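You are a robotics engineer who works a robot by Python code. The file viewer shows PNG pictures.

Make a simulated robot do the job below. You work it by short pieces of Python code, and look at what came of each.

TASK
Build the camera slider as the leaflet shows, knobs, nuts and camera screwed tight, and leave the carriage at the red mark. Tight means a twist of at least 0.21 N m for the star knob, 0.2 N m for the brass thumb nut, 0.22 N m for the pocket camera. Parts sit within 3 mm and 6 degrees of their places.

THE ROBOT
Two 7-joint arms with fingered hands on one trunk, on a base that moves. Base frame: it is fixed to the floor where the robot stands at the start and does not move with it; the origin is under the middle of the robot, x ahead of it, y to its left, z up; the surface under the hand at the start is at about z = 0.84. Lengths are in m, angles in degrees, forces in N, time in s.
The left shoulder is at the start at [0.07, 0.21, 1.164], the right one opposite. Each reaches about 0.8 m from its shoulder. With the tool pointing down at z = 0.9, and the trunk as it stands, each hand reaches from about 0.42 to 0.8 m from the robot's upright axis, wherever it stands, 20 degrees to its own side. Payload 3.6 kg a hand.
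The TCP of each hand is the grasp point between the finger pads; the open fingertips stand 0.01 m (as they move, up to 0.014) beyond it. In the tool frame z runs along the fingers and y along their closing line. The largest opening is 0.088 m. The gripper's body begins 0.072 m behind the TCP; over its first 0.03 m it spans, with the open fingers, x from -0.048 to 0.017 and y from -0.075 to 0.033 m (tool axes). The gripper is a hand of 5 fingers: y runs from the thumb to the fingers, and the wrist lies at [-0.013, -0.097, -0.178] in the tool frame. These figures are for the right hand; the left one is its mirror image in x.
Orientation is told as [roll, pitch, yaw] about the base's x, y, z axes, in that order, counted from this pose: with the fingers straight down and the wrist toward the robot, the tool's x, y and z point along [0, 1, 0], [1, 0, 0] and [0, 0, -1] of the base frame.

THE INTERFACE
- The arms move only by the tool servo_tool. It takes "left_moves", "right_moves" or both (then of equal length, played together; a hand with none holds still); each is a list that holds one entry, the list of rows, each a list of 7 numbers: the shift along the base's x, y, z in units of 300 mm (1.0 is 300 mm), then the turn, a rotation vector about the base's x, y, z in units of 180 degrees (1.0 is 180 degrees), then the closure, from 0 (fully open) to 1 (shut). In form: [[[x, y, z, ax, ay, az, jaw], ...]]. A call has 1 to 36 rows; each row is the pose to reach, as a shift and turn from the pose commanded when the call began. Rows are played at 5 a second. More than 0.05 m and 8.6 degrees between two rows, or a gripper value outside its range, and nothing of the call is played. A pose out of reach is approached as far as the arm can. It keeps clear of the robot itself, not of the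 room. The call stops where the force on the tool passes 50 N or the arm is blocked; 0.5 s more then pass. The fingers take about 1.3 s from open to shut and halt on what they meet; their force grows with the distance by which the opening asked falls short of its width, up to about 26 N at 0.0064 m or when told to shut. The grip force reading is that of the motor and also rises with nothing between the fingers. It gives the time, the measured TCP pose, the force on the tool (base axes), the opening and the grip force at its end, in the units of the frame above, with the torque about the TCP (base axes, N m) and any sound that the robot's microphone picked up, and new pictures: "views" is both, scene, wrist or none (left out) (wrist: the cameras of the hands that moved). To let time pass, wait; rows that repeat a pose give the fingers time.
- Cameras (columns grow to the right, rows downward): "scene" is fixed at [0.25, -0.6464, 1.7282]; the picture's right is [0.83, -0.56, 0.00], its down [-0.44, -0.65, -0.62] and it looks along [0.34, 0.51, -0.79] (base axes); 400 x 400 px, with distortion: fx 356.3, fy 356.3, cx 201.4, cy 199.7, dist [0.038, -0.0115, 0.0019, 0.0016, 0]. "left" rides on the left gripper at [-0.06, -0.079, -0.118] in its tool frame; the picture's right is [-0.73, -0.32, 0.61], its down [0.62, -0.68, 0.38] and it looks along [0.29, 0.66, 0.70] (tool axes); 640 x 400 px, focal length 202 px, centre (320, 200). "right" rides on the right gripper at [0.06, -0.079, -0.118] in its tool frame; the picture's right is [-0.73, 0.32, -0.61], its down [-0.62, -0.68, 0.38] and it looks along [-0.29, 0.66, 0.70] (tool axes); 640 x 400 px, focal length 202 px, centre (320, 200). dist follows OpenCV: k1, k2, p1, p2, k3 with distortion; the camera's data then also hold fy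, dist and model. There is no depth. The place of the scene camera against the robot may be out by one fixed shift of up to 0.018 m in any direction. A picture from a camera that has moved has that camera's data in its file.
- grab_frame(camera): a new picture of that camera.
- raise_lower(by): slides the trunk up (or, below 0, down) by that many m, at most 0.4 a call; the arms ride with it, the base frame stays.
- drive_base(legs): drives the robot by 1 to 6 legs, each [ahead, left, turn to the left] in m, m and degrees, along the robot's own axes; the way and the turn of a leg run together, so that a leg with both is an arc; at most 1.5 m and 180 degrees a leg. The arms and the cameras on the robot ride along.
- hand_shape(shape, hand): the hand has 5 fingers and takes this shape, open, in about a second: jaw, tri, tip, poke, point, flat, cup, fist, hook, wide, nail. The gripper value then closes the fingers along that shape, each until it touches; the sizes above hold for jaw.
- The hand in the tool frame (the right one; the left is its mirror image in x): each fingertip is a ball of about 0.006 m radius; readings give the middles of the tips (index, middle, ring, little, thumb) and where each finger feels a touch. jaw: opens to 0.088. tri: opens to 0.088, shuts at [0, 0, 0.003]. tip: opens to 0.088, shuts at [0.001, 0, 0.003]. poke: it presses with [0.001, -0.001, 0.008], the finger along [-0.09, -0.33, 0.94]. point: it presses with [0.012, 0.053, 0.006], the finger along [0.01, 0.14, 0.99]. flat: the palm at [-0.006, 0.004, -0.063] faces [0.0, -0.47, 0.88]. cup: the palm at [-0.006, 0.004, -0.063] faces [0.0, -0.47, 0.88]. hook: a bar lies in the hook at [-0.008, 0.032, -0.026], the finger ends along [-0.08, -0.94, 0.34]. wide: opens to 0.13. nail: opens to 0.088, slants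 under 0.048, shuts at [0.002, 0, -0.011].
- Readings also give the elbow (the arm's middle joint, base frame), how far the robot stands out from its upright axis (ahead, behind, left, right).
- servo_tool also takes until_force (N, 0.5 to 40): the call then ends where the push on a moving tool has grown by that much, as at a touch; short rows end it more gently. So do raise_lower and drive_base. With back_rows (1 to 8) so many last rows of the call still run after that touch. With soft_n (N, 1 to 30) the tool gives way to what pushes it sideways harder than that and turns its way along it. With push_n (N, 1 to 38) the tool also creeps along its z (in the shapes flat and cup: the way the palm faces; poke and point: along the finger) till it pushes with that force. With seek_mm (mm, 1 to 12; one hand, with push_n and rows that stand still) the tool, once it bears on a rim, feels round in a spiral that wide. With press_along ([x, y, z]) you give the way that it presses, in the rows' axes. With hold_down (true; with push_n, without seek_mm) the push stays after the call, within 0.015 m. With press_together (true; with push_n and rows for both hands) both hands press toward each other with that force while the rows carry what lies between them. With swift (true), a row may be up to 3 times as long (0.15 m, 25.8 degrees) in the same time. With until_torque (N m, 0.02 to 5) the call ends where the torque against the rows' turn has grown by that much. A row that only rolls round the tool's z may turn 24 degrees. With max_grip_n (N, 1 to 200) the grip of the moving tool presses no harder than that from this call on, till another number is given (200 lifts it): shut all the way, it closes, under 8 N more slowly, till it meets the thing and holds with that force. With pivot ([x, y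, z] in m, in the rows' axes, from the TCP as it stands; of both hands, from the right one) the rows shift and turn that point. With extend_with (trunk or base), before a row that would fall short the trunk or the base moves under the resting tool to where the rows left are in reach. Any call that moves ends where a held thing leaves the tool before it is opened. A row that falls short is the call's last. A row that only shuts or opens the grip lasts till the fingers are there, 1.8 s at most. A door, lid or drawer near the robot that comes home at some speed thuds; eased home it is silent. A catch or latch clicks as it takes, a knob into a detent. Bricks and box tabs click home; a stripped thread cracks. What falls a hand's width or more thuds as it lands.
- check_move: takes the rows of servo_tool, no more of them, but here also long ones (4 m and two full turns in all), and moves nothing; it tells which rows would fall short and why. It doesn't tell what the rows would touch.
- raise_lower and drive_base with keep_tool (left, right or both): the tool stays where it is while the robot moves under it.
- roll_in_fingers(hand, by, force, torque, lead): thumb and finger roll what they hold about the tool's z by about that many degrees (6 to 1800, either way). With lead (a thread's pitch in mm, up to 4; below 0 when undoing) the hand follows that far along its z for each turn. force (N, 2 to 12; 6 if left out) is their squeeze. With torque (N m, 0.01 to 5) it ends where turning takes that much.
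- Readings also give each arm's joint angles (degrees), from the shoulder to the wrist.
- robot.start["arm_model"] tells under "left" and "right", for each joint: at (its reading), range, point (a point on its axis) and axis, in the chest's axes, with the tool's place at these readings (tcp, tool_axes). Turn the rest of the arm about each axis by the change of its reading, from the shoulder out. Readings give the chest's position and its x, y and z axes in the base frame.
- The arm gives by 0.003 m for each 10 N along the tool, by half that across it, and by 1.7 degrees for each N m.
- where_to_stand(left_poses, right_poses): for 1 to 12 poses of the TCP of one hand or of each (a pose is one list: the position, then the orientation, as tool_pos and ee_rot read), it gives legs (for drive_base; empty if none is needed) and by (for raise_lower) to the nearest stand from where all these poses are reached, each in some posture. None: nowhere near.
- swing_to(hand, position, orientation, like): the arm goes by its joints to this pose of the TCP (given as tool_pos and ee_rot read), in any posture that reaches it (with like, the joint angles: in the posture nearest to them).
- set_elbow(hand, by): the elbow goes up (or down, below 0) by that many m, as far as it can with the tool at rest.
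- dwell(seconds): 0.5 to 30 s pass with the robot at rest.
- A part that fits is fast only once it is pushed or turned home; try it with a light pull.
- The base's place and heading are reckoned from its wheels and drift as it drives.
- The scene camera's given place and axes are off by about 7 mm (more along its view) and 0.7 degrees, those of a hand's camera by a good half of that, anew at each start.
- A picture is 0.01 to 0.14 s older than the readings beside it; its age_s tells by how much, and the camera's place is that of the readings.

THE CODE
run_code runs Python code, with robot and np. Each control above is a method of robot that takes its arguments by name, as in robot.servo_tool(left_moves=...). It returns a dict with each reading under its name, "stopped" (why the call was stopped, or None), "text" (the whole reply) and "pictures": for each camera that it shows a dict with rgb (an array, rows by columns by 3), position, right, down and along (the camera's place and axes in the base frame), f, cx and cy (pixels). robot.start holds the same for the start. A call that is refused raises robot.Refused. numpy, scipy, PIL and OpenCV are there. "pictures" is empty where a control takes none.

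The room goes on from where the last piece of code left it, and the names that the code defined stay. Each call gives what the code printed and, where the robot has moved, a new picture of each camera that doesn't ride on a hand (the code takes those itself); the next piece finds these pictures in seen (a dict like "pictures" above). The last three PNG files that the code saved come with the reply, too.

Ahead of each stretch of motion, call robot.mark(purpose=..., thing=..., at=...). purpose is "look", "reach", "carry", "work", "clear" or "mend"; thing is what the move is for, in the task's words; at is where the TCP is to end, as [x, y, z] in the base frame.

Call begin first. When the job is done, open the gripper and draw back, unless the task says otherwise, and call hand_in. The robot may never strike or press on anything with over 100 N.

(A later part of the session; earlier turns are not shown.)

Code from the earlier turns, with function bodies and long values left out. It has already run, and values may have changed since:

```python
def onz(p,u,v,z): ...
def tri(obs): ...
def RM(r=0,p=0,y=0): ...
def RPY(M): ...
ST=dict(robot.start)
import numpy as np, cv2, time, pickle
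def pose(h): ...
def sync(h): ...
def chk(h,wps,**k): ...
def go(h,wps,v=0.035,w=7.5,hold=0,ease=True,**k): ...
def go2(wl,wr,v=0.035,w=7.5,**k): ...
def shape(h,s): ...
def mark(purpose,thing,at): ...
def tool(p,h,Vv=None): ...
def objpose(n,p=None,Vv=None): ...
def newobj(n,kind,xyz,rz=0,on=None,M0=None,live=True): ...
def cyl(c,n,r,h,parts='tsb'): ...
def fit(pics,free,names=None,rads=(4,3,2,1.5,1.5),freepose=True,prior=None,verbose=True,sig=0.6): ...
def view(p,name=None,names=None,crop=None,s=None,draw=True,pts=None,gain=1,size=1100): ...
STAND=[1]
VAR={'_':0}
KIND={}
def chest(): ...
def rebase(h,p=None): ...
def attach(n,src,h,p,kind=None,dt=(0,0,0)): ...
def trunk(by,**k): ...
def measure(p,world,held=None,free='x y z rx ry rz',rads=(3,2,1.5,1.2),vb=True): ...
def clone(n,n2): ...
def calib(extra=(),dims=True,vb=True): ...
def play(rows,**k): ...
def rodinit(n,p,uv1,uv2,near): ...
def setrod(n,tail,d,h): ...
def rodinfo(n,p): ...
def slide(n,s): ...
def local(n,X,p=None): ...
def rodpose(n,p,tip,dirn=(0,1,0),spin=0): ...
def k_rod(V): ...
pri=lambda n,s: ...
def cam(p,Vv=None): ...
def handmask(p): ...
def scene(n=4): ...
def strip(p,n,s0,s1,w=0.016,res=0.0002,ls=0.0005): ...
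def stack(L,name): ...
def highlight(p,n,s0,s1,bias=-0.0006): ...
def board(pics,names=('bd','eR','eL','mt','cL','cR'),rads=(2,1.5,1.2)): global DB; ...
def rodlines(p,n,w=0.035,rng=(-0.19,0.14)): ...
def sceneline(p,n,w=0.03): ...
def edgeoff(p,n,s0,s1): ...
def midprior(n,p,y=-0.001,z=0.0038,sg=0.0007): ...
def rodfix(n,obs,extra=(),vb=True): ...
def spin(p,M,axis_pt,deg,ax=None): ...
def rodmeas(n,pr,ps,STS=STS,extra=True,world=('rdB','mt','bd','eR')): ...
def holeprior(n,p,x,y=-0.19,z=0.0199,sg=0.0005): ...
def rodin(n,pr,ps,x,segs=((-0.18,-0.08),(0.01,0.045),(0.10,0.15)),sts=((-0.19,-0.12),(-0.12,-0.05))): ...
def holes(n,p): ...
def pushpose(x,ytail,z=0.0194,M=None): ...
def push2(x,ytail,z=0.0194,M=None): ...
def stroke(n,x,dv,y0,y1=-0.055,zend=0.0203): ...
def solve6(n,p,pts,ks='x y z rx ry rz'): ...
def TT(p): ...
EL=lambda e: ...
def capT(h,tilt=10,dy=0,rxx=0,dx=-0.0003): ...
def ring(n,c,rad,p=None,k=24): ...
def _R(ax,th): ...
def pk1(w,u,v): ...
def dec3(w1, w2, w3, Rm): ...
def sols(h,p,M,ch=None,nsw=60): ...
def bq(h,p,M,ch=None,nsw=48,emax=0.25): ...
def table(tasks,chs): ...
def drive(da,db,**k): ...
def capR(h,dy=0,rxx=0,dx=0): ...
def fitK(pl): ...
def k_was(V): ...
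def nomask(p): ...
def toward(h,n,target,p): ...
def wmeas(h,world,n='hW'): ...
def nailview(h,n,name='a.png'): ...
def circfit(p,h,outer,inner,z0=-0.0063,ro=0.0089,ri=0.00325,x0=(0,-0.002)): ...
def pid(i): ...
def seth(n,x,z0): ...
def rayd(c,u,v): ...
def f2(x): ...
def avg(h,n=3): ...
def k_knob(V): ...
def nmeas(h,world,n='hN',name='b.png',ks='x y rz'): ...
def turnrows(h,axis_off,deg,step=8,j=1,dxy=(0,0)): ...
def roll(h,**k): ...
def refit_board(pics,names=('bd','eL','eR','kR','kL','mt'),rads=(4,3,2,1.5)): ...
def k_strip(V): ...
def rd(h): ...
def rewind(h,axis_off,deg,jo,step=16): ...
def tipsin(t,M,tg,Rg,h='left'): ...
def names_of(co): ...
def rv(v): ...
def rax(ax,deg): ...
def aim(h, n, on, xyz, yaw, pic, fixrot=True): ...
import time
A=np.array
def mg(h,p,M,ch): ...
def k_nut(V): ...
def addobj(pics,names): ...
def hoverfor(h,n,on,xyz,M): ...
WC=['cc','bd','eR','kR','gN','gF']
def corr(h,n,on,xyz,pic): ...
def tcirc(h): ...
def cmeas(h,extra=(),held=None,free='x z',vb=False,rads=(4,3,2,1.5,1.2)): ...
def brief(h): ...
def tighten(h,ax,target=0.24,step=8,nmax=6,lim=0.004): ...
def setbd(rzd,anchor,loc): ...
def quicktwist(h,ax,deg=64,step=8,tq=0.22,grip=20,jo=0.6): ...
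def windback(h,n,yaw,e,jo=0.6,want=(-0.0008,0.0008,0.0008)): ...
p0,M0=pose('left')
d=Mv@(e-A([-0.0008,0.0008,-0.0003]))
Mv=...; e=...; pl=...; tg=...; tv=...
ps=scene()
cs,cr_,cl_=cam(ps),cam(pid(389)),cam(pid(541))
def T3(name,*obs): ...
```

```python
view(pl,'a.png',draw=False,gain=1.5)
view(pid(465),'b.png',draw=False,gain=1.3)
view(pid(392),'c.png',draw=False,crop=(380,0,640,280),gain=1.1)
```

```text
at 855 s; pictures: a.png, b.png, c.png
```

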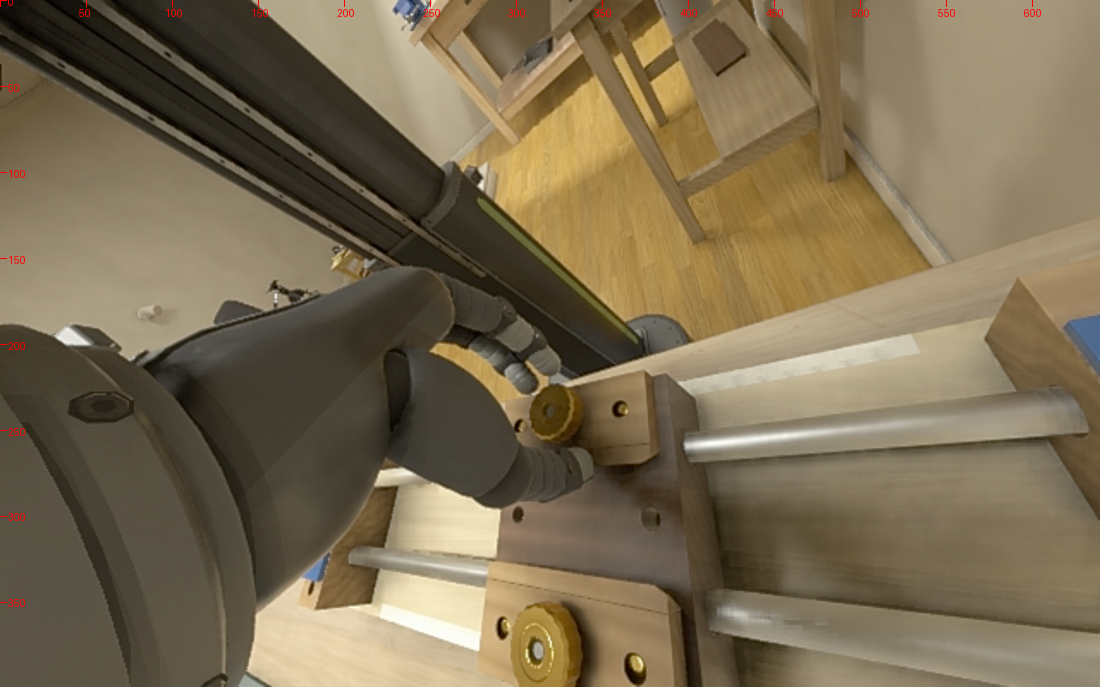

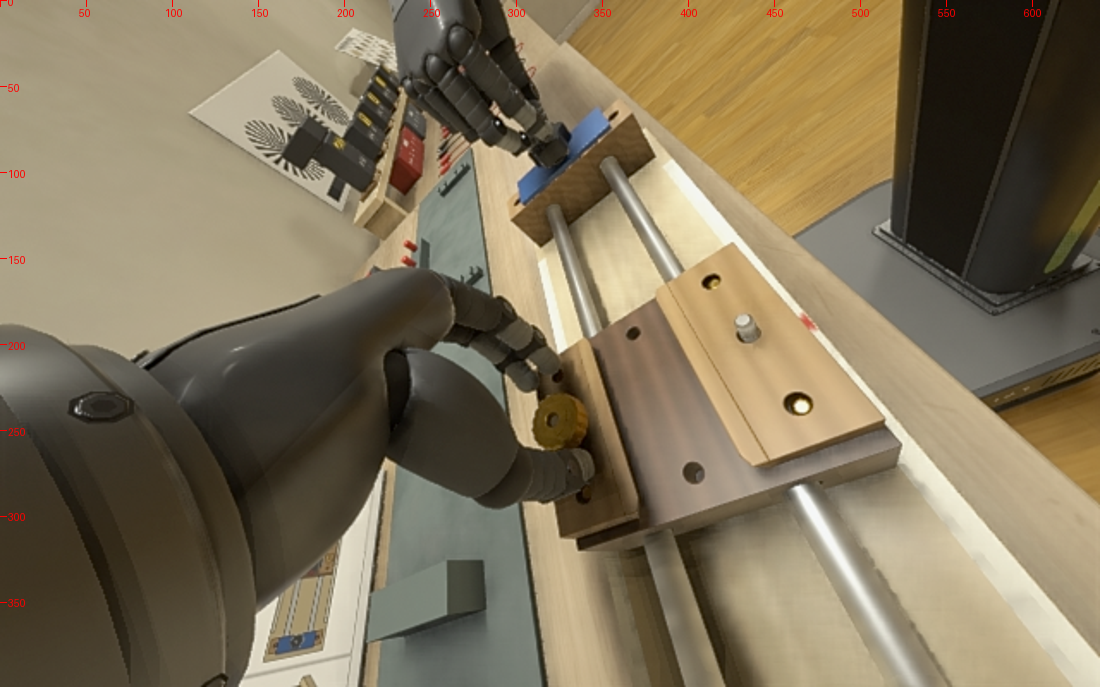

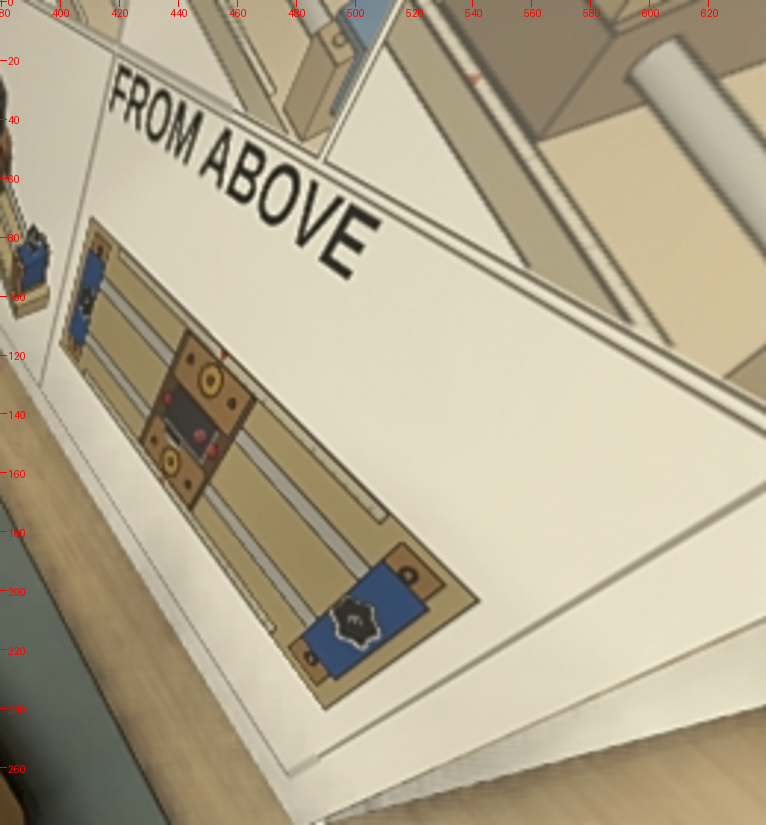

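```python
PL=(0.8985,-0.3945,0.849)
def best_z(h,p_,M_,a_,b_,zs=(1.08,1.14,1.20,1.26)):
    v=[(mg(h,p_,M_,(a_,b_,z_)),z_) for z_ in zs]; return max(v)
t0=time.time()
for h,yaw,sg in (('left',-70,1),('right',110,1)):
    for lean in (0,10,20):
        # lean so that the wrist comes toward the robot
        M_=RM(0,0,yaw); axl=M_[:,1]
        Ms=[rax(axl,s*lean)@M_ for s in (1,-1)]; M_=min(Ms,key=lambda m:(m@A([0,0,-0.178]))[0])
        print(h,'lean',lean,np.round(RPY(M_),1))
        for a_ in (0.16,0.20,0.24):
            print('  a',a_,*['%4d@%.2f'%best_z(h,PL,M_,a_,b_,(1.10,1.20)) for b_ in ((-0.55,-0.45,-0.39,-0.3) if h=='left' else (-0.39,-0.3,-0.2,-0.1))])
print(time.time()-t0)
```

```text
left lean 0 [  0.   0. -70.]
  a 0.16  -99@1.20  -99@1.20  -99@1.20  -99@1.20
  a 0.2  -99@1.20  -99@1.20  -99@1.20  -99@1.20
  a 0.24   25@1.10   28@1.10   26@1.10  -99@1.20
left lean 10 [ 10.   0. -70.]
  a 0.16  -99@1.20  -99@1.20  -99@1.20  -99@1.20
  a 0.2   30@1.10   28@1.10  -99@1.20  -99@1.20
  a 0.24   40@1.20   39@1.10   34@1.10  -99@1.20
left lean 20 [ 20.   0. -70.]
  a 0.16   15@1.10  -99@1.20  -99@1.20  -99@1.20
  a 0.2   41@1.10   38@1.10   29@1.10  -99@1.20
  a 0.24   49@1.20   44@1.10   38@1.10   22@1.10
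right lean 0 [  0.   0. 110.]
  a 0.16  -99@1.20  -99@1.20  -99@1.20  -99@1.20
  a 0.2  -99@1.20  -99@1.20  -99@1.20  -99@1.20
  a 0.24  -99@1.20  -99@1.20  -99@1.20  -99@1.20
right lean 10 [-10.   0. 110.]
  a 0.16  -99@1.20  -99@1.20  -99@1.20  -99@1.20
  a 0.2  -99@1.20  -99@1.20  -99@1.20  -99@1.20
  a 0.24  -99@1.20  -99@1.20  -99@1.20  -99@1.20
right lean 20 [-20.   0. 110.]
  a 0.16  -99@1.20  -99@1.20  -99@1.20  -99@1.20
  a 0.2  -99@1.20  -99@1.20  -99@1.20  -99@1.20
  a 0.24   21@1.10   19@1.10   10@1.10  -99@1.20
1.7784578800201416
at 855 s; pictures: none, as the robot has not moved
```

```python
for lean in (10,20):
    M_=RM(lean,0,-70); print('right pick lean',lean)
    for a_ in (0.18,0.20,0.22,0.24):
        print('  a',a_,*['%4d@%.2f'%best_z('right',PL,M_,a_,b_,(1.12,1.18,1.24)) for b_ in (-0.3,-0.24,-0.18,-0.12,-0.06)])
    print(' put')
    for a_ in (0.18,0.20,0.22,0.24):
        print('  a',a_,*['%4d/%4d'%(mg('right',(0.462,-0.14,0.905),RM(lean,0,87),(a_,b_,1.2)),mg('right',(0.465,-0.085,0.905),RM(lean,0,87),(a_,b_,1.26))) for b_ in (-0.3,-0.24,-0.18,-0.12,-0.06)])
print('left put')
for lean in (10,15):
  for a_ in (0.20,0.22,0.24):
    print('  a',a_,*['%4d/%4d'%(mg('left',(0.462,-0.14,0.905),RM(lean,0,-93),(a_,b_,1.38)),mg('left',(0.465,-0.085,0.905),RM(lean,0,-93),(a_,b_,1.30))) for b_ in (-0.5,-0.45,-0.39,-0.33)])
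```

```text
right pick lean 10
  a 0.18  -99@1.24  -99@1.24   13@1.12   19@1.18   19@1.12
  a 0.2  -99@1.24   13@1.18   16@1.18   19@1.24   22@1.18
  a 0.22    4@1.12   16@1.24   18@1.24   21@1.24   25@1.24
  a 0.24    7@1.12   14@1.24   17@1.24   20@1.24   22@1.24
 put
  a 0.18   32/  22   24/  33   16/  30   11/  23    8/  18
  a 0.2   30/  22   20/  32   13/  26    7/  19    4/  14
  a 0.22   27/  22   17/  32    9/  23    4/  16    1/  11
  a 0.24   24/  21   14/  30    6/  21    0/  13  -99/   8
right pick lean 20
  a 0.18    8@1.12   18@1.18   20@1.24   25@1.24   28@1.18
  a 0.2   13@1.12   21@1.24   23@1.24   26@1.24   31@1.24
  a 0.22   14@1.24   18@1.24   20@1.24   24@1.24   28@1.24
  a 0.24   15@1.24   16@1.24   18@1.24   22@1.24   26@1.24
 put
  a 0.18   32/  22   29/  33   22/  36   17/  29   15/  24
  a 0.2   32/  22   26/  33   19/  32   14/  25   11/  21
  a 0.22   32/  22   23/  33   15/  29   10/  22    7/  17
  a 0.24   29/  22   19/  32   12/  26    6/  19    3/  14
left put
  a 0.2   43/  40   36/  31   30/  22   25/  16
  a 0.22   41/  38   34/  29   27/  20   23/  13
  a 0.24   39/  36   32/  27   25/  18   21/  11
  a 0.2   42/  39   35/  30   28/  21   24/  14
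  a 0.22   40/  37   33/  28   26/  19   22/  12
  a 0.24   38/  35   31/  26   24/  17   20/  10
at 855 s; pictures: none, as the robot has not moved
```

```python
chB=A((0.20,-0.235,1.24))
tasks={
'pin1':('right',(0.7103,-0.4632,0.875),RM(0,0,55)),'pin2':('right',(0.7105,-0.503,0.875),RM(0,0,55)),
'pinputL':('right',(0.469,-0.042,0.912),RM(0,0,87)),'pinputL70':('right',(0.469,-0.042,0.912),RM(0,0,70)),'pinputR':('right',(0.465,-0.108,0.912),RM(0,0,87)),
'plate10':('right',PL,RM(10,0,-70)),'plate15':('right',PL,RM(15,0,-70)),
'plput0':('right',(0.461,-0.155,0.905),RM(15,0,87)),'plput1':('right',(0.466,-0.085,0.905),RM(15,0,87)),
'cork':('right',(0.7114,-0.4084,0.857),RM(0,0,50)),'spacer':('right',(0.8162,-0.386,0.852),RM(0,0,20)),'spacer50':('right',(0.8162,-0.386,0.852),RM(0,0,50)),
'cam20':('right',(0.804,-0.499,0.868),RM(0,0,20)),'cam110':('right',(0.804,-0.499,0.868),RM(0,0,110)),'cam-70':('right',(0.804,-0.499,0.868),RM(0,0,-70)),
}
for y_ in (0,20,40,60,90,120,150,170,190): tasks['turn%d'%y_]=('right',(0.467,-0.075,0.95),RM(0,0,y_))
tasks['Lpark']=('left',(0.60,0.10,1.00),RM(0,0,-30))
for k,(h,p_,M_) in tasks.items():
    print('%10s'%k,*['%5d'%mg(h,p_,M_,(chB[0],chB[1],z_)) for z_ in (1.18,1.24,1.30,1.36,1.40)], bq(h,A(p_),M_,chB))
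```

```text
pin1    44    48    51    53    53 (48, [69, 59, -96, 94, 96, -32, -30], [0.44, -0.69, 1.17])
      pin2    41    45    50    52    54 (45, [65, 63, -91, 90, 103, -36, -41], [0.42, -0.7, 1.17])
   pinputL    23    24    25    25    24 (24, [63, 2, -97, 108, 47, -56, 25], [0.54, -0.42, 1.1])
 pinputL70    12    19    22    25    25 (19, [69, -1, -104, 111, 36, -62, 55], [0.55, -0.41, 1.12])
   pinputR    18    23    30    36    36 (23, [91, 4, -121, 120, 39, -36, 56], [0.58, -0.44, 1.23])
   plate10    13   -99   -99   -99   -99 None
   plate15    16    16   -99   -99   -99 (16, [67, -2, -88, 20, 37, -65, 116], [0.55, -0.41, 1.12])
    plput0    19    24    32    42    43 (24, [83, 19, -117, 119, 68, -29, 25], [0.56, -0.52, 1.19])
    plput1    30    34    33    32    31 (34, [66, 11, -99, 108, 68, -45, 17], [0.55, -0.47, 1.11])
      cork    41    47    51    58    59 (47, [61, 53, -89, 96, 73, -34, -5], [0.45, -0.67, 1.14])
    spacer    41    46    51    45    28 (46, [71, 35, -100, 76, 53, -35, 42], [0.52, -0.6, 1.15])
  spacer50    44    47    48    23   -99 (47, [69, 34, -95, 64, 100, -34, -30], [0.52, -0.59, 1.14])
     cam20    44    48    53    52    38 (48, [68, 50, -93, 79, 67, -32, 20], [0.47, -0.66, 1.16])
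    cam110   -99   -99   -99   -99   -99 None
    cam-70     8    11    13    19   -99 (11, [90, 22, -132, 68, 72, -70, 128], [0.56, -0.54, 1.22])
     turn0   -99   -99   -99   -99   -99 None
    turn20   -99   -99   -99   -99   -99 None
    turn40   -99   -99   -99     4    12 None
    turn60    17    16    18    21    24 (16, [86, -1, -110, 122, 38, -64, 80], [0.57, -0.41, 1.21])
    turn90    23    27    30    30    31 (27, [80, 6, -104, 117, 55, -48, 33], [0.57, -0.44, 1.18])
   turn120    28    28    28    28    27 (28, [75, 5, -98, 106, 86, -50, -22], [0.57, -0.44, 1.16])
   turn150   -99   -99   -99   -99   -99 None
   turn170   -99   -99   -99   -99   -99 None
   turn190   -99   -99   -99   -99   -99 None
     Lpark    16    17    21    27    32 (17, [-15, 122, -19, 126, 94, -8, 6], [0.33, 0.24, 1.38])
at 855 s; pictures: none, as the robot has not moved
```

```python
chB=A((0.20,-0.235,1.24))
for p_,M_ in [((0.68,0.08,1.0),RM(0,0,-10)),((0.68,0.04,1.02),RM(0,-20,-10)),((0.66,0.04,1.05),RM(0,-30,-15)),((0.68,0.0,1.05),RM(0,-30,-20)),((0.70,0.05,1.08),RM(0,-40,-10))]:
    print(p_,np.round(RPY(M_)),bq('left',A(p_),M_,chB))
print(np.round(RM(0,-30,0)@A([0,0,1]),2))
S=sols('left',A((0.66,0.04,1.05)),RM(0,-30,-15),(chB,np.eye(3)),24) if False else None
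print(robot.start['left_joint angles'],robot.start['left_tool_pos'],robot.start['left_ee_rot'],robot.start['left_elbow'],robot.start['chest position'])
```

```text
(0.68, 0.08, 1.0) [  0.   0. -10.] (24, [-39, 120, 13, 119, 57, -27, 63], [0.39, 0.24, 1.35])
(0.68, 0.04, 1.02) [  0. -20. -10.] (12, [-39, 116, 10, 131, 2, -36, 109], [0.37, 0.25, 1.33])
(0.66, 0.04, 1.05) [ -0. -30. -15.] (7, [-26, 121, -10, 137, -30, -39, 136], [0.36, 0.24, 1.37])
(0.68, 0.0, 1.05) [ -0. -30. -20.] (9, [-38, 117, 9, 134, -20, -35, 123], [0.37, 0.25, 1.34])
(0.7, 0.05, 1.08) [  0. -40. -10.] (10, [-31, 121, -3, 133, -32, -48, 140], [0.37, 0.24, 1.36])
[ 0.5   0.   -0.87]
[118.8, 28.1, -105.3, 92.1, 81.5, -71.2, 66.4] [0.5896, 0.0771, 1.1199] [0.1, 0.1, 0.0] [0.3217, 0.3304, 1.2912] [0.0034, -0.0005, 1.1646]
at 855 s; pictures: none, as the robot has not moved
```

```python
c0=chest()[0]; dB=chB-c0; print(c0,dB)
p0,M0=pose('left'); pR0,MR0=pose('right')
Lp=A([0.75,-0.02,1.10])-dB; Rp=A([0.7103,-0.4632,0.925])-dB
wl=[(p0+[0,0,0.03],M0,0.6),(A([0.49,-0.09,1.04]),RM(0,0,-100),0.6),(A([0.60,-0.14,1.15]),RM(0,0,-45),0.6),(Lp,RM(0,0,-8),0.6)]
wr=[(pR0+[0,0,0.03],MR0,0.97),(A([0.50,-0.38,1.01]),RM(0,0,62),0.7),(A([0.58,-0.51,1.05]),RM(0,0,58),0.3),(Rp,RM(0,0,55),0.0)]
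print(Lp,Rp); print(chk('left',wl).split('\n')[0]); print(chk('right',wr).split('\n')[0])
```

```text
[ 0.13907194 -0.38713079  1.3811    ] [ 0.06092806  0.15213079 -0.1411    ]
[ 0.68907194 -0.17213079  1.2411    ] [ 0.64937194 -0.61533079  1.0661    ]
every row is in reach
every row is in reach
at 855 s; pictures: scene
```

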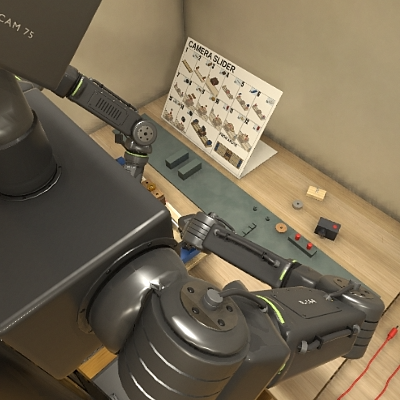

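```python
sync('right')
mark('clear','brass thumb nut',Lp)
r=go2(wl,wr,v=0.04,w=8.2); print(r['stopped'],[l for l in r['text'].split('\n') if 'reach' in l], chest()[0], ST['stands out'])
```

```text
left t 861.2 rd [ 0.6895 -0.1714  1.238 ] [ 0.   0.4 -8. ] cmd [ 0.6891 -0.1721  1.2411] [ 0.  0. -8.] F [ 0.2 -0.6  0.1] T [-0.   -0.03  0.01] w 0.034 ff 0.1 q [103, 57, -100, 110, 69, -63, 51] elb [0.39 0.07 1.43]
right t 861.2 rd [ 0.6497 -0.6159  1.061 ] [-0.2 -0.2 54.9] cmd [ 0.6494 -0.6153  1.0661] [ 0.  0. 55.] F [-0.6 -0.   0.4] T [-0.01 -0.02  0.  ] w 0.0871 ff 0.0 q [81, 62, -105, 100, 97, -33, -25] elb [ 0.38 -0.85  1.35]
None [] [ 0.14117043 -0.39006444  1.3843    ] [0.61, 0.267, 0.522, 0.538]
at 861 s; pictures: scene
```

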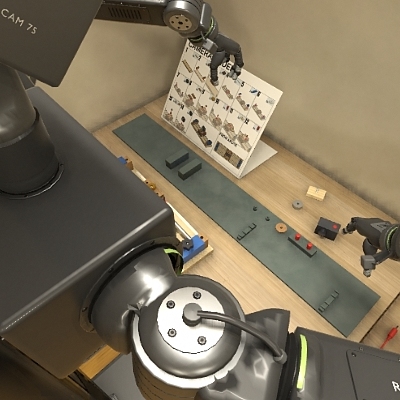

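```python
c0=chest()[0]
mark('reach','red pin',(0.7103,-0.4632,0.925))
r=drive(0.20-c0[0],-0.240-c0[1]); print(r['stopped'],ST['stands out'])
r=trunk(1.245-chest()[0][2]); print(r['stopped'],chest()[0])
shape('right','tip')
ps=scene(); pl=avg('left'); pr_=avg('right')
view(pl,'a.png',names=WC+['mt','eL','kL'])
view(pr_,'b.png',names=WC+['mt'])
```

```text
left t 863.5 rd [ 0.7474 -0.0233  1.2387] [ 0.1  0.3 -7.9] cmd [ 0.7474 -0.0233  1.2387] [ 0.1  0.3 -7.9] F [-0.3 -0.5 -0.6] T [-0.01 -0.02  0.01] w 0.034 ff 0.1 q [103, 57, -100, 110, 69, -63, 51] elb [0.44 0.21 1.43]
right t 863.5 rd [ 0.7067 -0.467   1.0619] [-0.1 -0.1 55.1] cmd [ 0.7067 -0.467   1.0619] [-0.1 -0.1 55.1] F [-0.  -0.3 -1.3] T [ 0.    0.01 -0.03] w 0.0871 ff 0.1 q [82, 62, -105, 100, 97, -33, -25] elb [ 0.44 -0.71  1.35]
None [0.2282, -0.2123, 9.0] [ 0.1975 -0.2438  1.3829]
None [0.609, 0.267, 0.52, 0.539]
left t 865.9 rd [ 0.7475 -0.0216  1.1009] [ 0.1  0.3 -7.9] cmd [ 0.7474 -0.0233  1.1008] [ 0.1  0.3 -7.9] F [ 0.7  0.6 -0.5] T [ 0.01 -0.03 -0.01] w 0.034 ff 0.0 q [102, 57, -100, 110, 69, -63, 51] elb [0.45 0.21 1.29]
right t 865.9 rd [ 0.7067 -0.4661  0.9251] [-0.1 -0.1 55.1] cmd [ 0.7067 -0.467   0.924 ] [-0.1 -0.1 55.1] F [ 0.1  0.4 -1.2] T [-0.01 -0.02  0.01] w 0.0871 ff 0.0 q [81, 62, -105, 100, 97, -33, -25] elb [ 0.44 -0.71  1.22]
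[0.2307, -0.2118, 1.2483]
None [ 0.19770896 -0.24288454  1.2483    ]
at 867 s; pictures: scene, a.png, b.png
```

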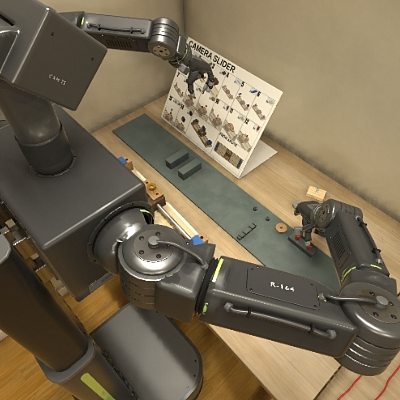

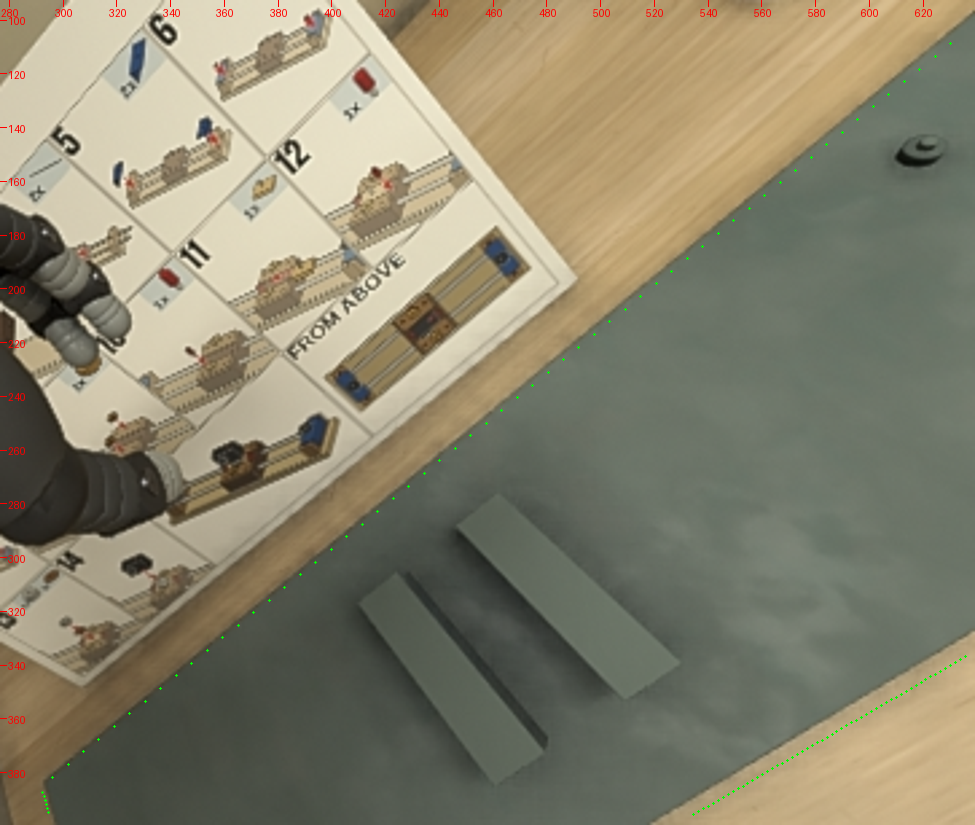

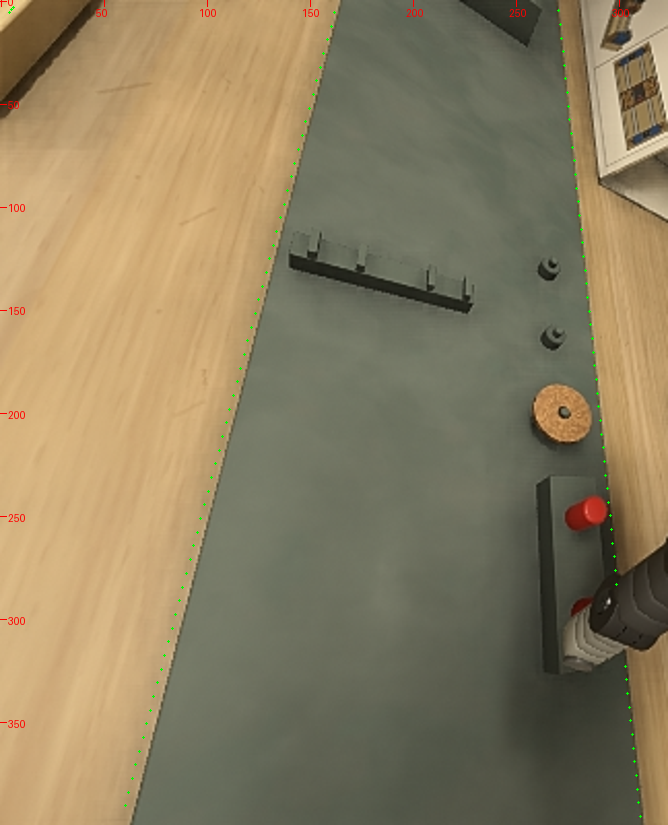

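```python
print(STAND)
sN='s%d'%STAND[0]
fit([pl,pr_],[sN+'.x',sN+'.y',sN+'.rz'],names=['mt'],rads=(6,4,3,2,1.5))
c_=cam(pr_); print(onz(c_,288,246.5,0.880),onz(c_,273,199.3,0.8574))
view(pr_,'a.png',names=['mt'],crop=(245,175,325,275),gain=1.2)
view(pl,'b.png',names=['mt'],crop=(280,100,640,400))
```

```text
[4]
567/mt:121,0.07 570/mt:113,0.11
  s4 x -0.69(0.64) y 0.14(1.55) rz -0.11(0.07)
[ 0.71044001 -0.46389835  0.88      ] [ 0.71084966 -0.40856336  0.8574    ]
at 867 s; pictures: a.png, b.png
```

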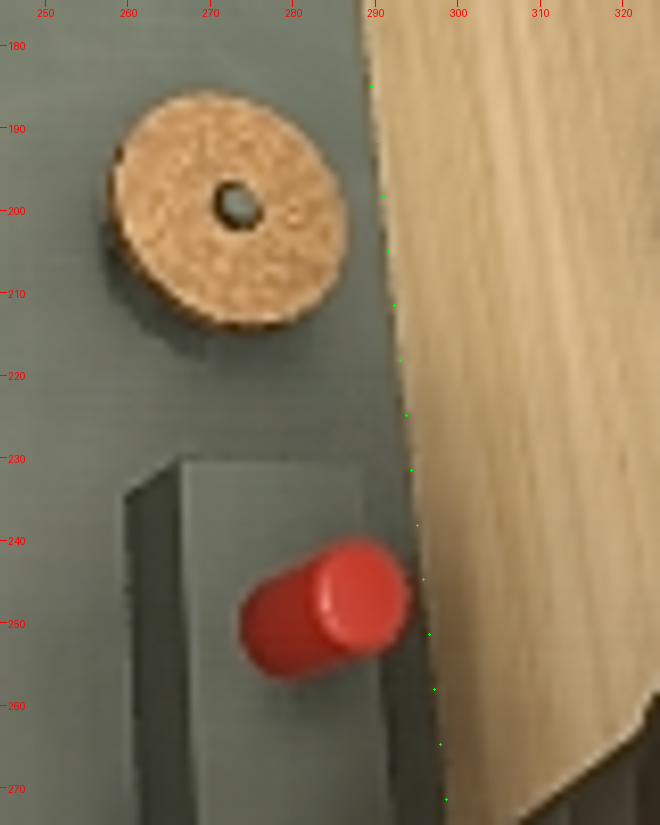

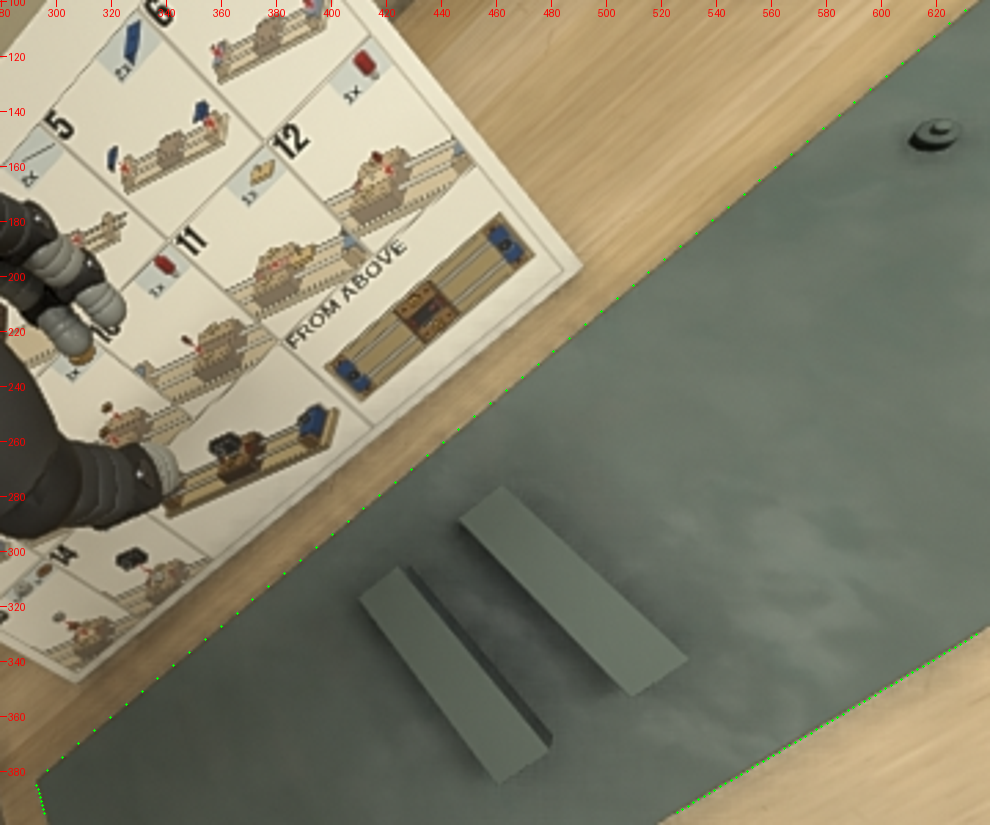

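```python
rebase('left',pl); rebase('right',pr_)
def k_pin(V):
    r_=V.get('pin.r',0.006); h=V.get('pin.h',0.018); return [cyl((0,0,-h),(0,0,1),r_,h)]
KIND['pin']=k_pin; VAR.update({'pin.r':0.006,'pin.h':0.018})
newobj('p1','pin',(0.7104,-0.4637,0.880),0); newobj('p2','pin',(0.7105,-0.5035,0.880),0)
addobj([pr_,pid(389),pid(541)],['p1','p2'])
fit([pr_,pid(389),pid(541)],['p1.x','p1.y','p1.z','pin.r','pin.h'],names=['p1'],rads=(2,1.5,1.2),freepose=False)
view(pr_,'a.png',names=['p1','p2'],crop=(255,220,315,275),gain=1.2)
import cv2
from PIL import Image
pl4=avg('left',6) if avg.__code__.co_argcount>1 else pl
im=np.asarray(pl4['rgb']).astype(np.float32)
print(im.shape,im.max())
def rot_crop(im,cx,cy,ang,w,h,s):
    Mx=cv2.getRotationMatrix2D((cx,cy),ang,s); Mx[0,2]+=w/2-cx; Mx[1,2]+=h/2-cy
    return cv2.warpAffine(im,Mx,(w,h),flags=cv2.INTER_CUBIC)
o=rot_crop(im,395,205,-42,1200,700,6.0); Image.fromarray(np.clip(o,0,255).astype(np.uint8)).save('b.png')
o=rot_crop(im,335,290,-36,1200,700,9.0); Image.fromarray(np.clip(o*1.2,0,255).astype(np.uint8)).save('c.png')
```

```text
rebase left [0.1 1.3 0.2] [-0.03  0.11 -0.13]
rebase right [-0.1  0.3 -0.1] [ 0.    0.02 -0.14]
570/p1:36,0.14 389/p1:21,0.21 541/p1:21,0.54
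  p1 x 710.72(0.37) y -463.97(0.17) z 880.20(0.60)
  pin r 5.69(0.12) h 17.31(0.58)
(400, 640, 3) 246.0
at 867 s; pictures: a.png, b.png, c.png
```

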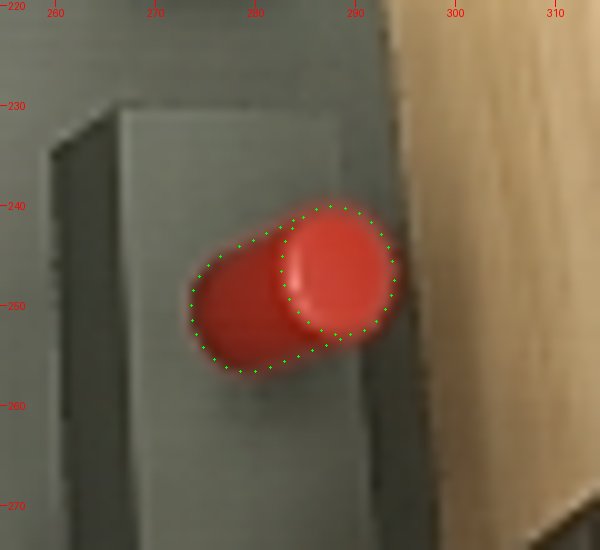

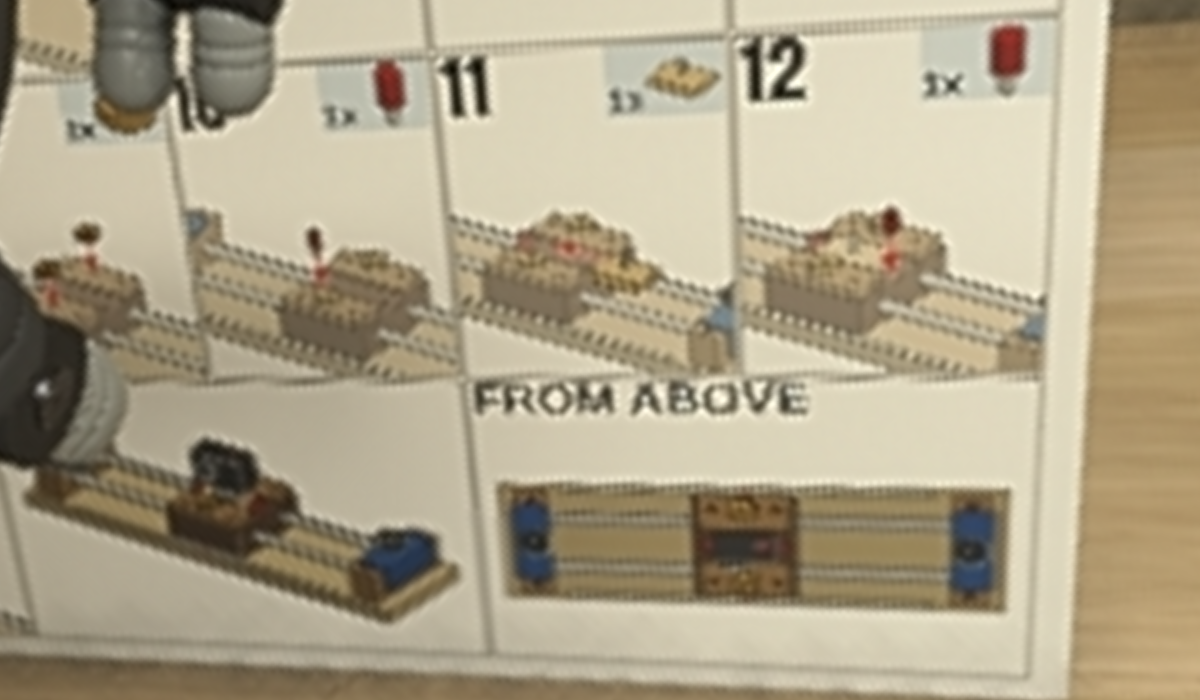

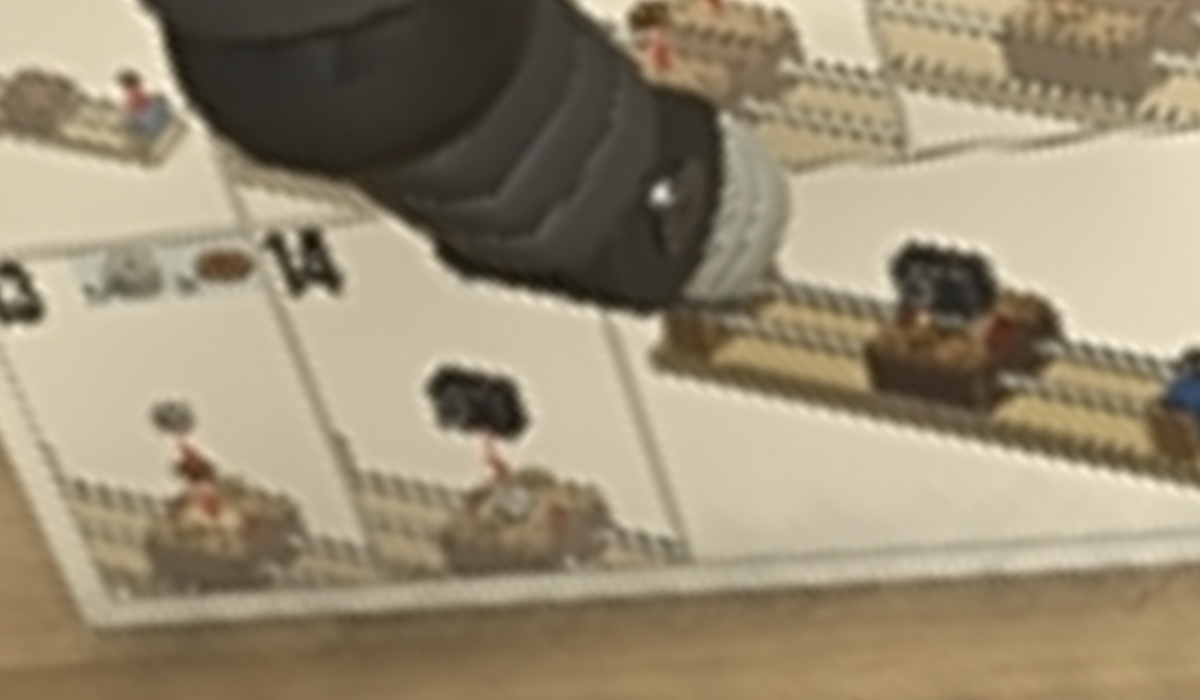

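```python
def inTool(h,n,p):
    tv,Mv=tool(p,h); tg,_=objpose(n,p); e=Mv.T@(tg-tv); print(n,'in tool',np.round(e*1000,1)); return e,Mv
e,Mv=inTool('right','p1',pr_)
p0,M0=pose('right'); d=Mv@(e-A([0.0003,0,-0.002]))
mark('reach','red pin',p0+d)
r=go('right',[(p0+d+[0,0,0.018],M0,0.55),(p0+d,M0,0.72)],v=0.014,hold=1)
pr_=avg('right'); measure(pr_,['mt'],vb=False)
fit([pr_],['p1.x','p1.y'],names=['p1'],rads=(3,2,1.2,1.0),freepose=False)
e,Mv=inTool('right','p1',pr_); print(ST['right_fingertips'])
view(pr_,'a.png',names=['p1'],crop=(280,200,360,280),gain=1.3)
```

```text
p1 in tool [-1.8  4.6 43.8]
right t 868.5 rd [ 0.7113 -0.4651  0.8776] [-0.1 -0.1 55.1] cmd [ 0.711  -0.4641  0.8782] [-0.1 -0.1 55. ] F [ 0.6  0.3 -0.2] T [ 0.01  0.04 -0.01] w 0.0235 ff 0.0 q [75, 58, -104, 94, 98, -29, -29] elb [ 0.45 -0.7   1.19]
579/p1:45,0.16
  p1 x 710.64(0.14) y -464.61(0.13)
p1 in tool [-0.   0.1 -2. ]
[[-0.0001, 0.0183, 0.004], [-0.0078, -0.0032, -0.0404], [-0.0211, -0.0057, -0.0467], [-0.0306, -0.0072, -0.0522], [-0.0003, -0.0196, 0.0022]]
at 868 s; pictures: scene, a.png
```

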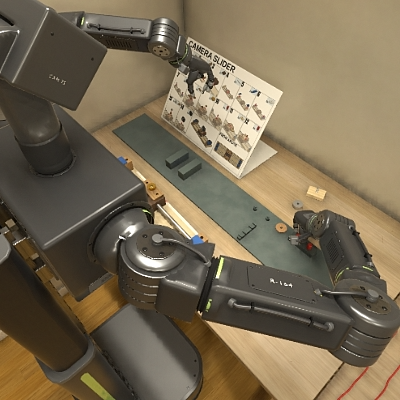

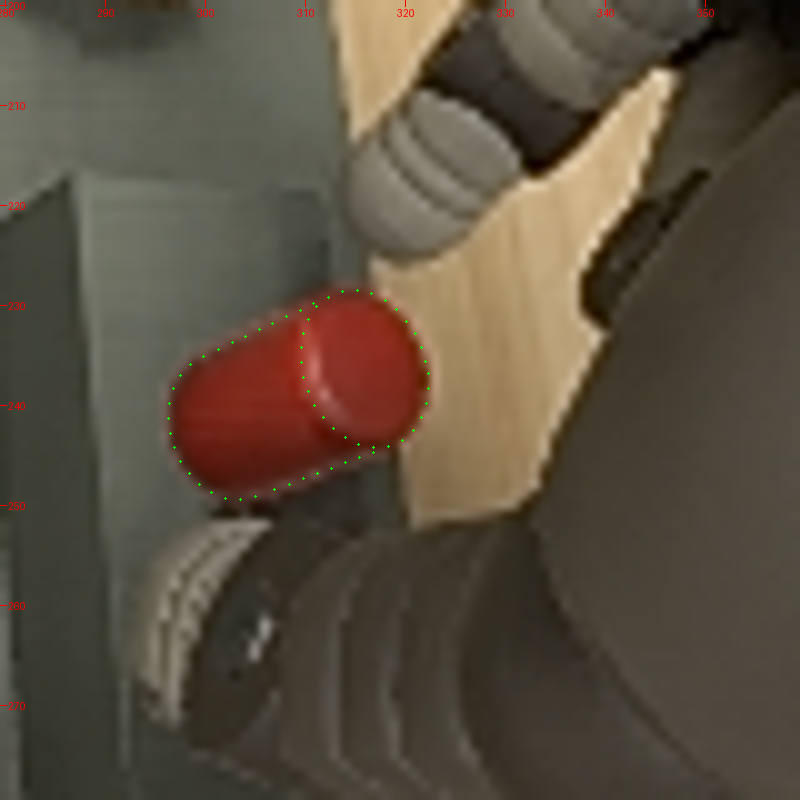

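```python
p0,M0=pose('right')
r=play({'right':[(p0,M0,0.8),(p0,M0,1),(p0,M0,1)]},max_grip_n=3)
pr_=avg('right'); measure(pr_,['mt'],vb=False)
fit([pr_],['p1.x','p1.y'],names=['p1'],rads=(2,1.2,1.0),freepose=False); e,Mv=inTool('right','p1',pr_)
view(pr_,'b.png',names=['p1'],crop=(280,200,360,280),gain=1.3)
attach('hP','p1','right',pr_)
mark('carry','red pin',(0.469,-0.042,0.93))
r=play({'right':[(p0+[0,0,z],M0,1) for z in (0.003,0.008,0.015,0.023,0.030)]})
pr_=avg('right'); measure(pr_,['mt'],held='hP',free='x y rx ry',vb=True)
view(pr_,'a.png',names=['hP'],crop=(270,200,360,280),gain=1.3)
```

```text
right t 870.5 rd [ 0.7113 -0.4651  0.8777] [-0.1 -0.1 55.2] cmd [ 0.711  -0.4641  0.8782] [-0.1 -0.1 55. ] F [ 0.1  0.6 -0.1] T [0.01 0.02 0.01] w 0.0094 ff 3.0 q [75, 58, -104, 94, 98, -29, -29] elb [ 0.45 -0.7   1.19]
  > left_mean force: [-0.01, 0.04, -0.03] | right_mean force: [-0.14, 0.06, 0.16] | right_touch: [[0.0, 0.0051, 0.0035], -, -, -, [0.0, -0.0069, 0.0019]]
582/p1:15,0.11
  p1 x 710.61(0.21) y -464.51(0.25)
p1 in tool [ 0.   0.1 -1.9]
right t 872.2 rd [ 0.7125 -0.4643  0.9087] [-0.1 -0.1 55.2] cmd [ 0.711  -0.4641  0.9082] [-0.1 -0.1 55. ] F [-0.8 -0.5  0.1] T [-0.02 -0.03 -0.03] w 0.0094 ff 3.1 q [78, 60, -103, 97, 97, -32, -26] elb [ 0.44 -0.7   1.2 ]
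  > right_touch: [[0.0003, 0.0055, 0.0026], -, -, -, [0.0006, -0.0067, 0.0019]]
585/mt:115,0.07
  r123 x 0.48(0.15) y 0.00(0.80) z -0.34(0.24) rx 0.00(0.08) ry -0.01(0.10) rz -0.07(0.04)
585/hP:16,0.07
  hP x -0.29(0.38) y -0.25(0.53) rx 2.28(2.85) ry -0.78(1.47)
at 872 s; pictures: scene, b.png, a.png
```

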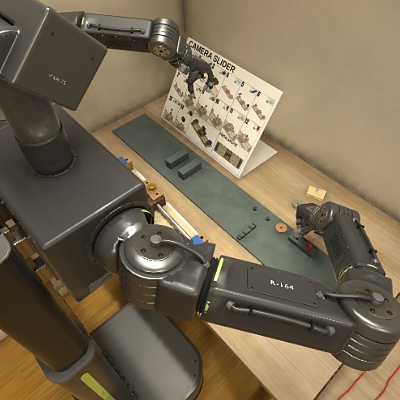

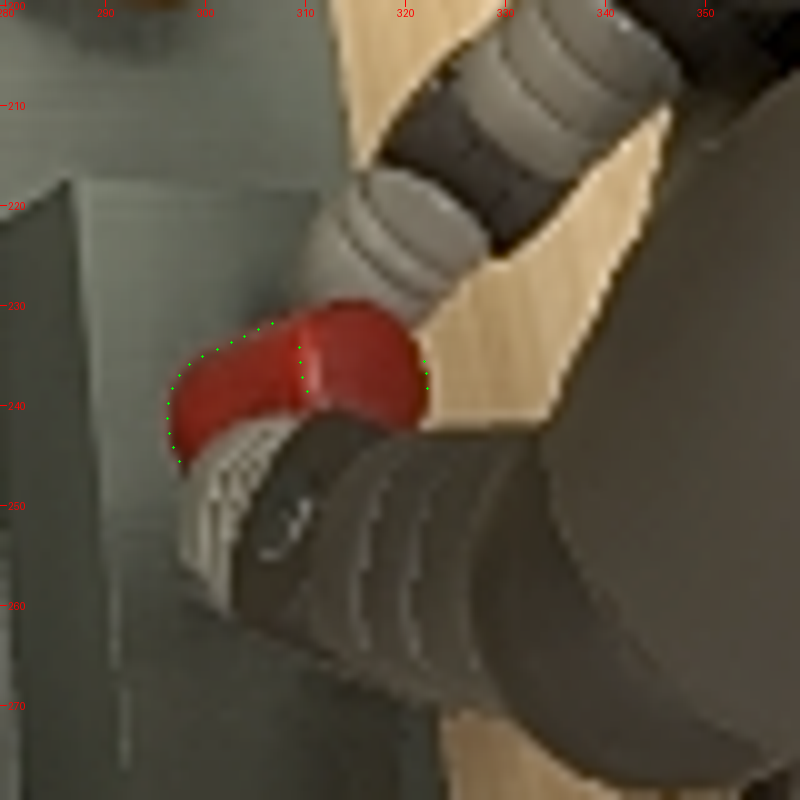

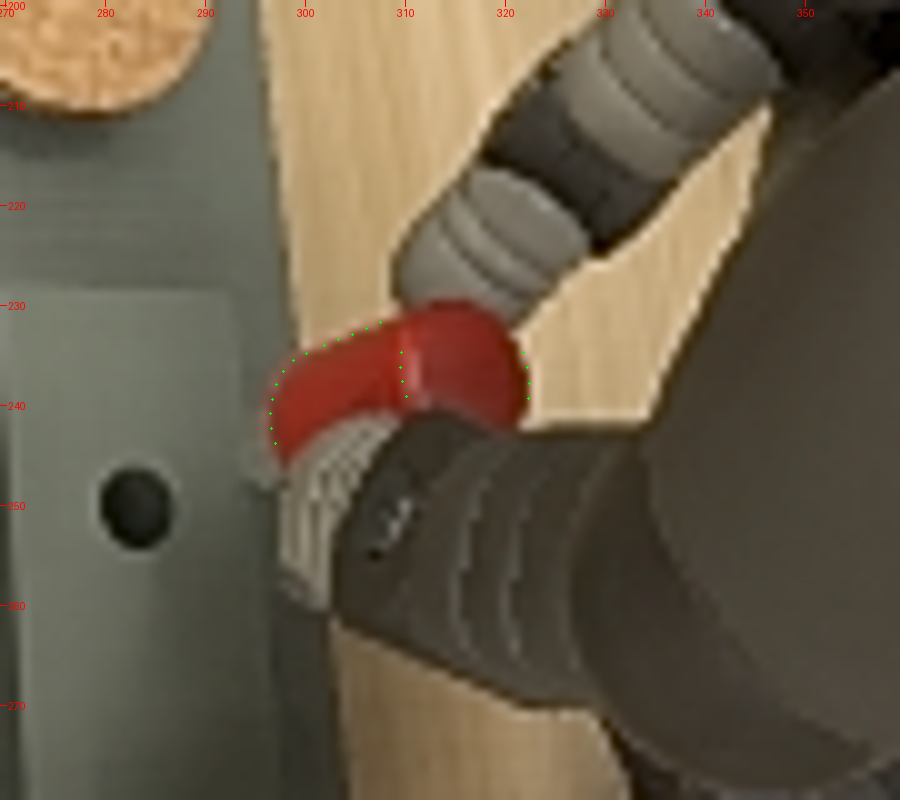

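```python
VAR.update({'hP.x':0.0,'hP.y':-0.0004,'hP.rx':1.0,'hP.ry':0.0})
MP_=RM(0,0,87); hv=hoverfor('right','hP','cc',(0,0.0329,0.0358+0.010+0.0173+0.005),MP_); print(hv)
p0,M0=pose('right')
wps=[(A([0.68,-0.42,0.95]),RM(0,0,60),1),(A([0.57,-0.24,0.975]),RM(0,0,75),1),(hv+[0.012,-0.035,0.028],RM(0,0,86),1),(hv,MP_,1)]
print(chk('right',wps).split('\n')[0])
mark('carry','red pin',hv)
r=go('right',wps,v=0.035)
WB_=['bd','eL','kL']; WC=WB_+['cc','gN','gF']
pr_=avg('right')
view(pr_,'a.png',names=['hP','tN','tF']+WC,crop=(170,80,420,330),gain=1.3)
```

```text
[ 0.46870347 -0.04075482  0.92770616]
every row is in reach
right t 876.7 rd [ 0.4709 -0.0383  0.9277] [-0.1 -0.1 86.9] cmd [ 0.4687 -0.0408  0.9277] [ 0.  0. 87.] F [ 0.3  0.2 -0.7] T [-0.01 -0.02 -0.01] w 0.0094 ff 3.2 q [73, -1, -104, 107, 50, -50, 33] elb [ 0.56 -0.42  1.15]
  > right_touch: [[-0.0003, 0.0047, 0.0035], -, -, -, [-0.0001, -0.006, 0.0021]]
at 877 s; pictures: scene, a.png
```

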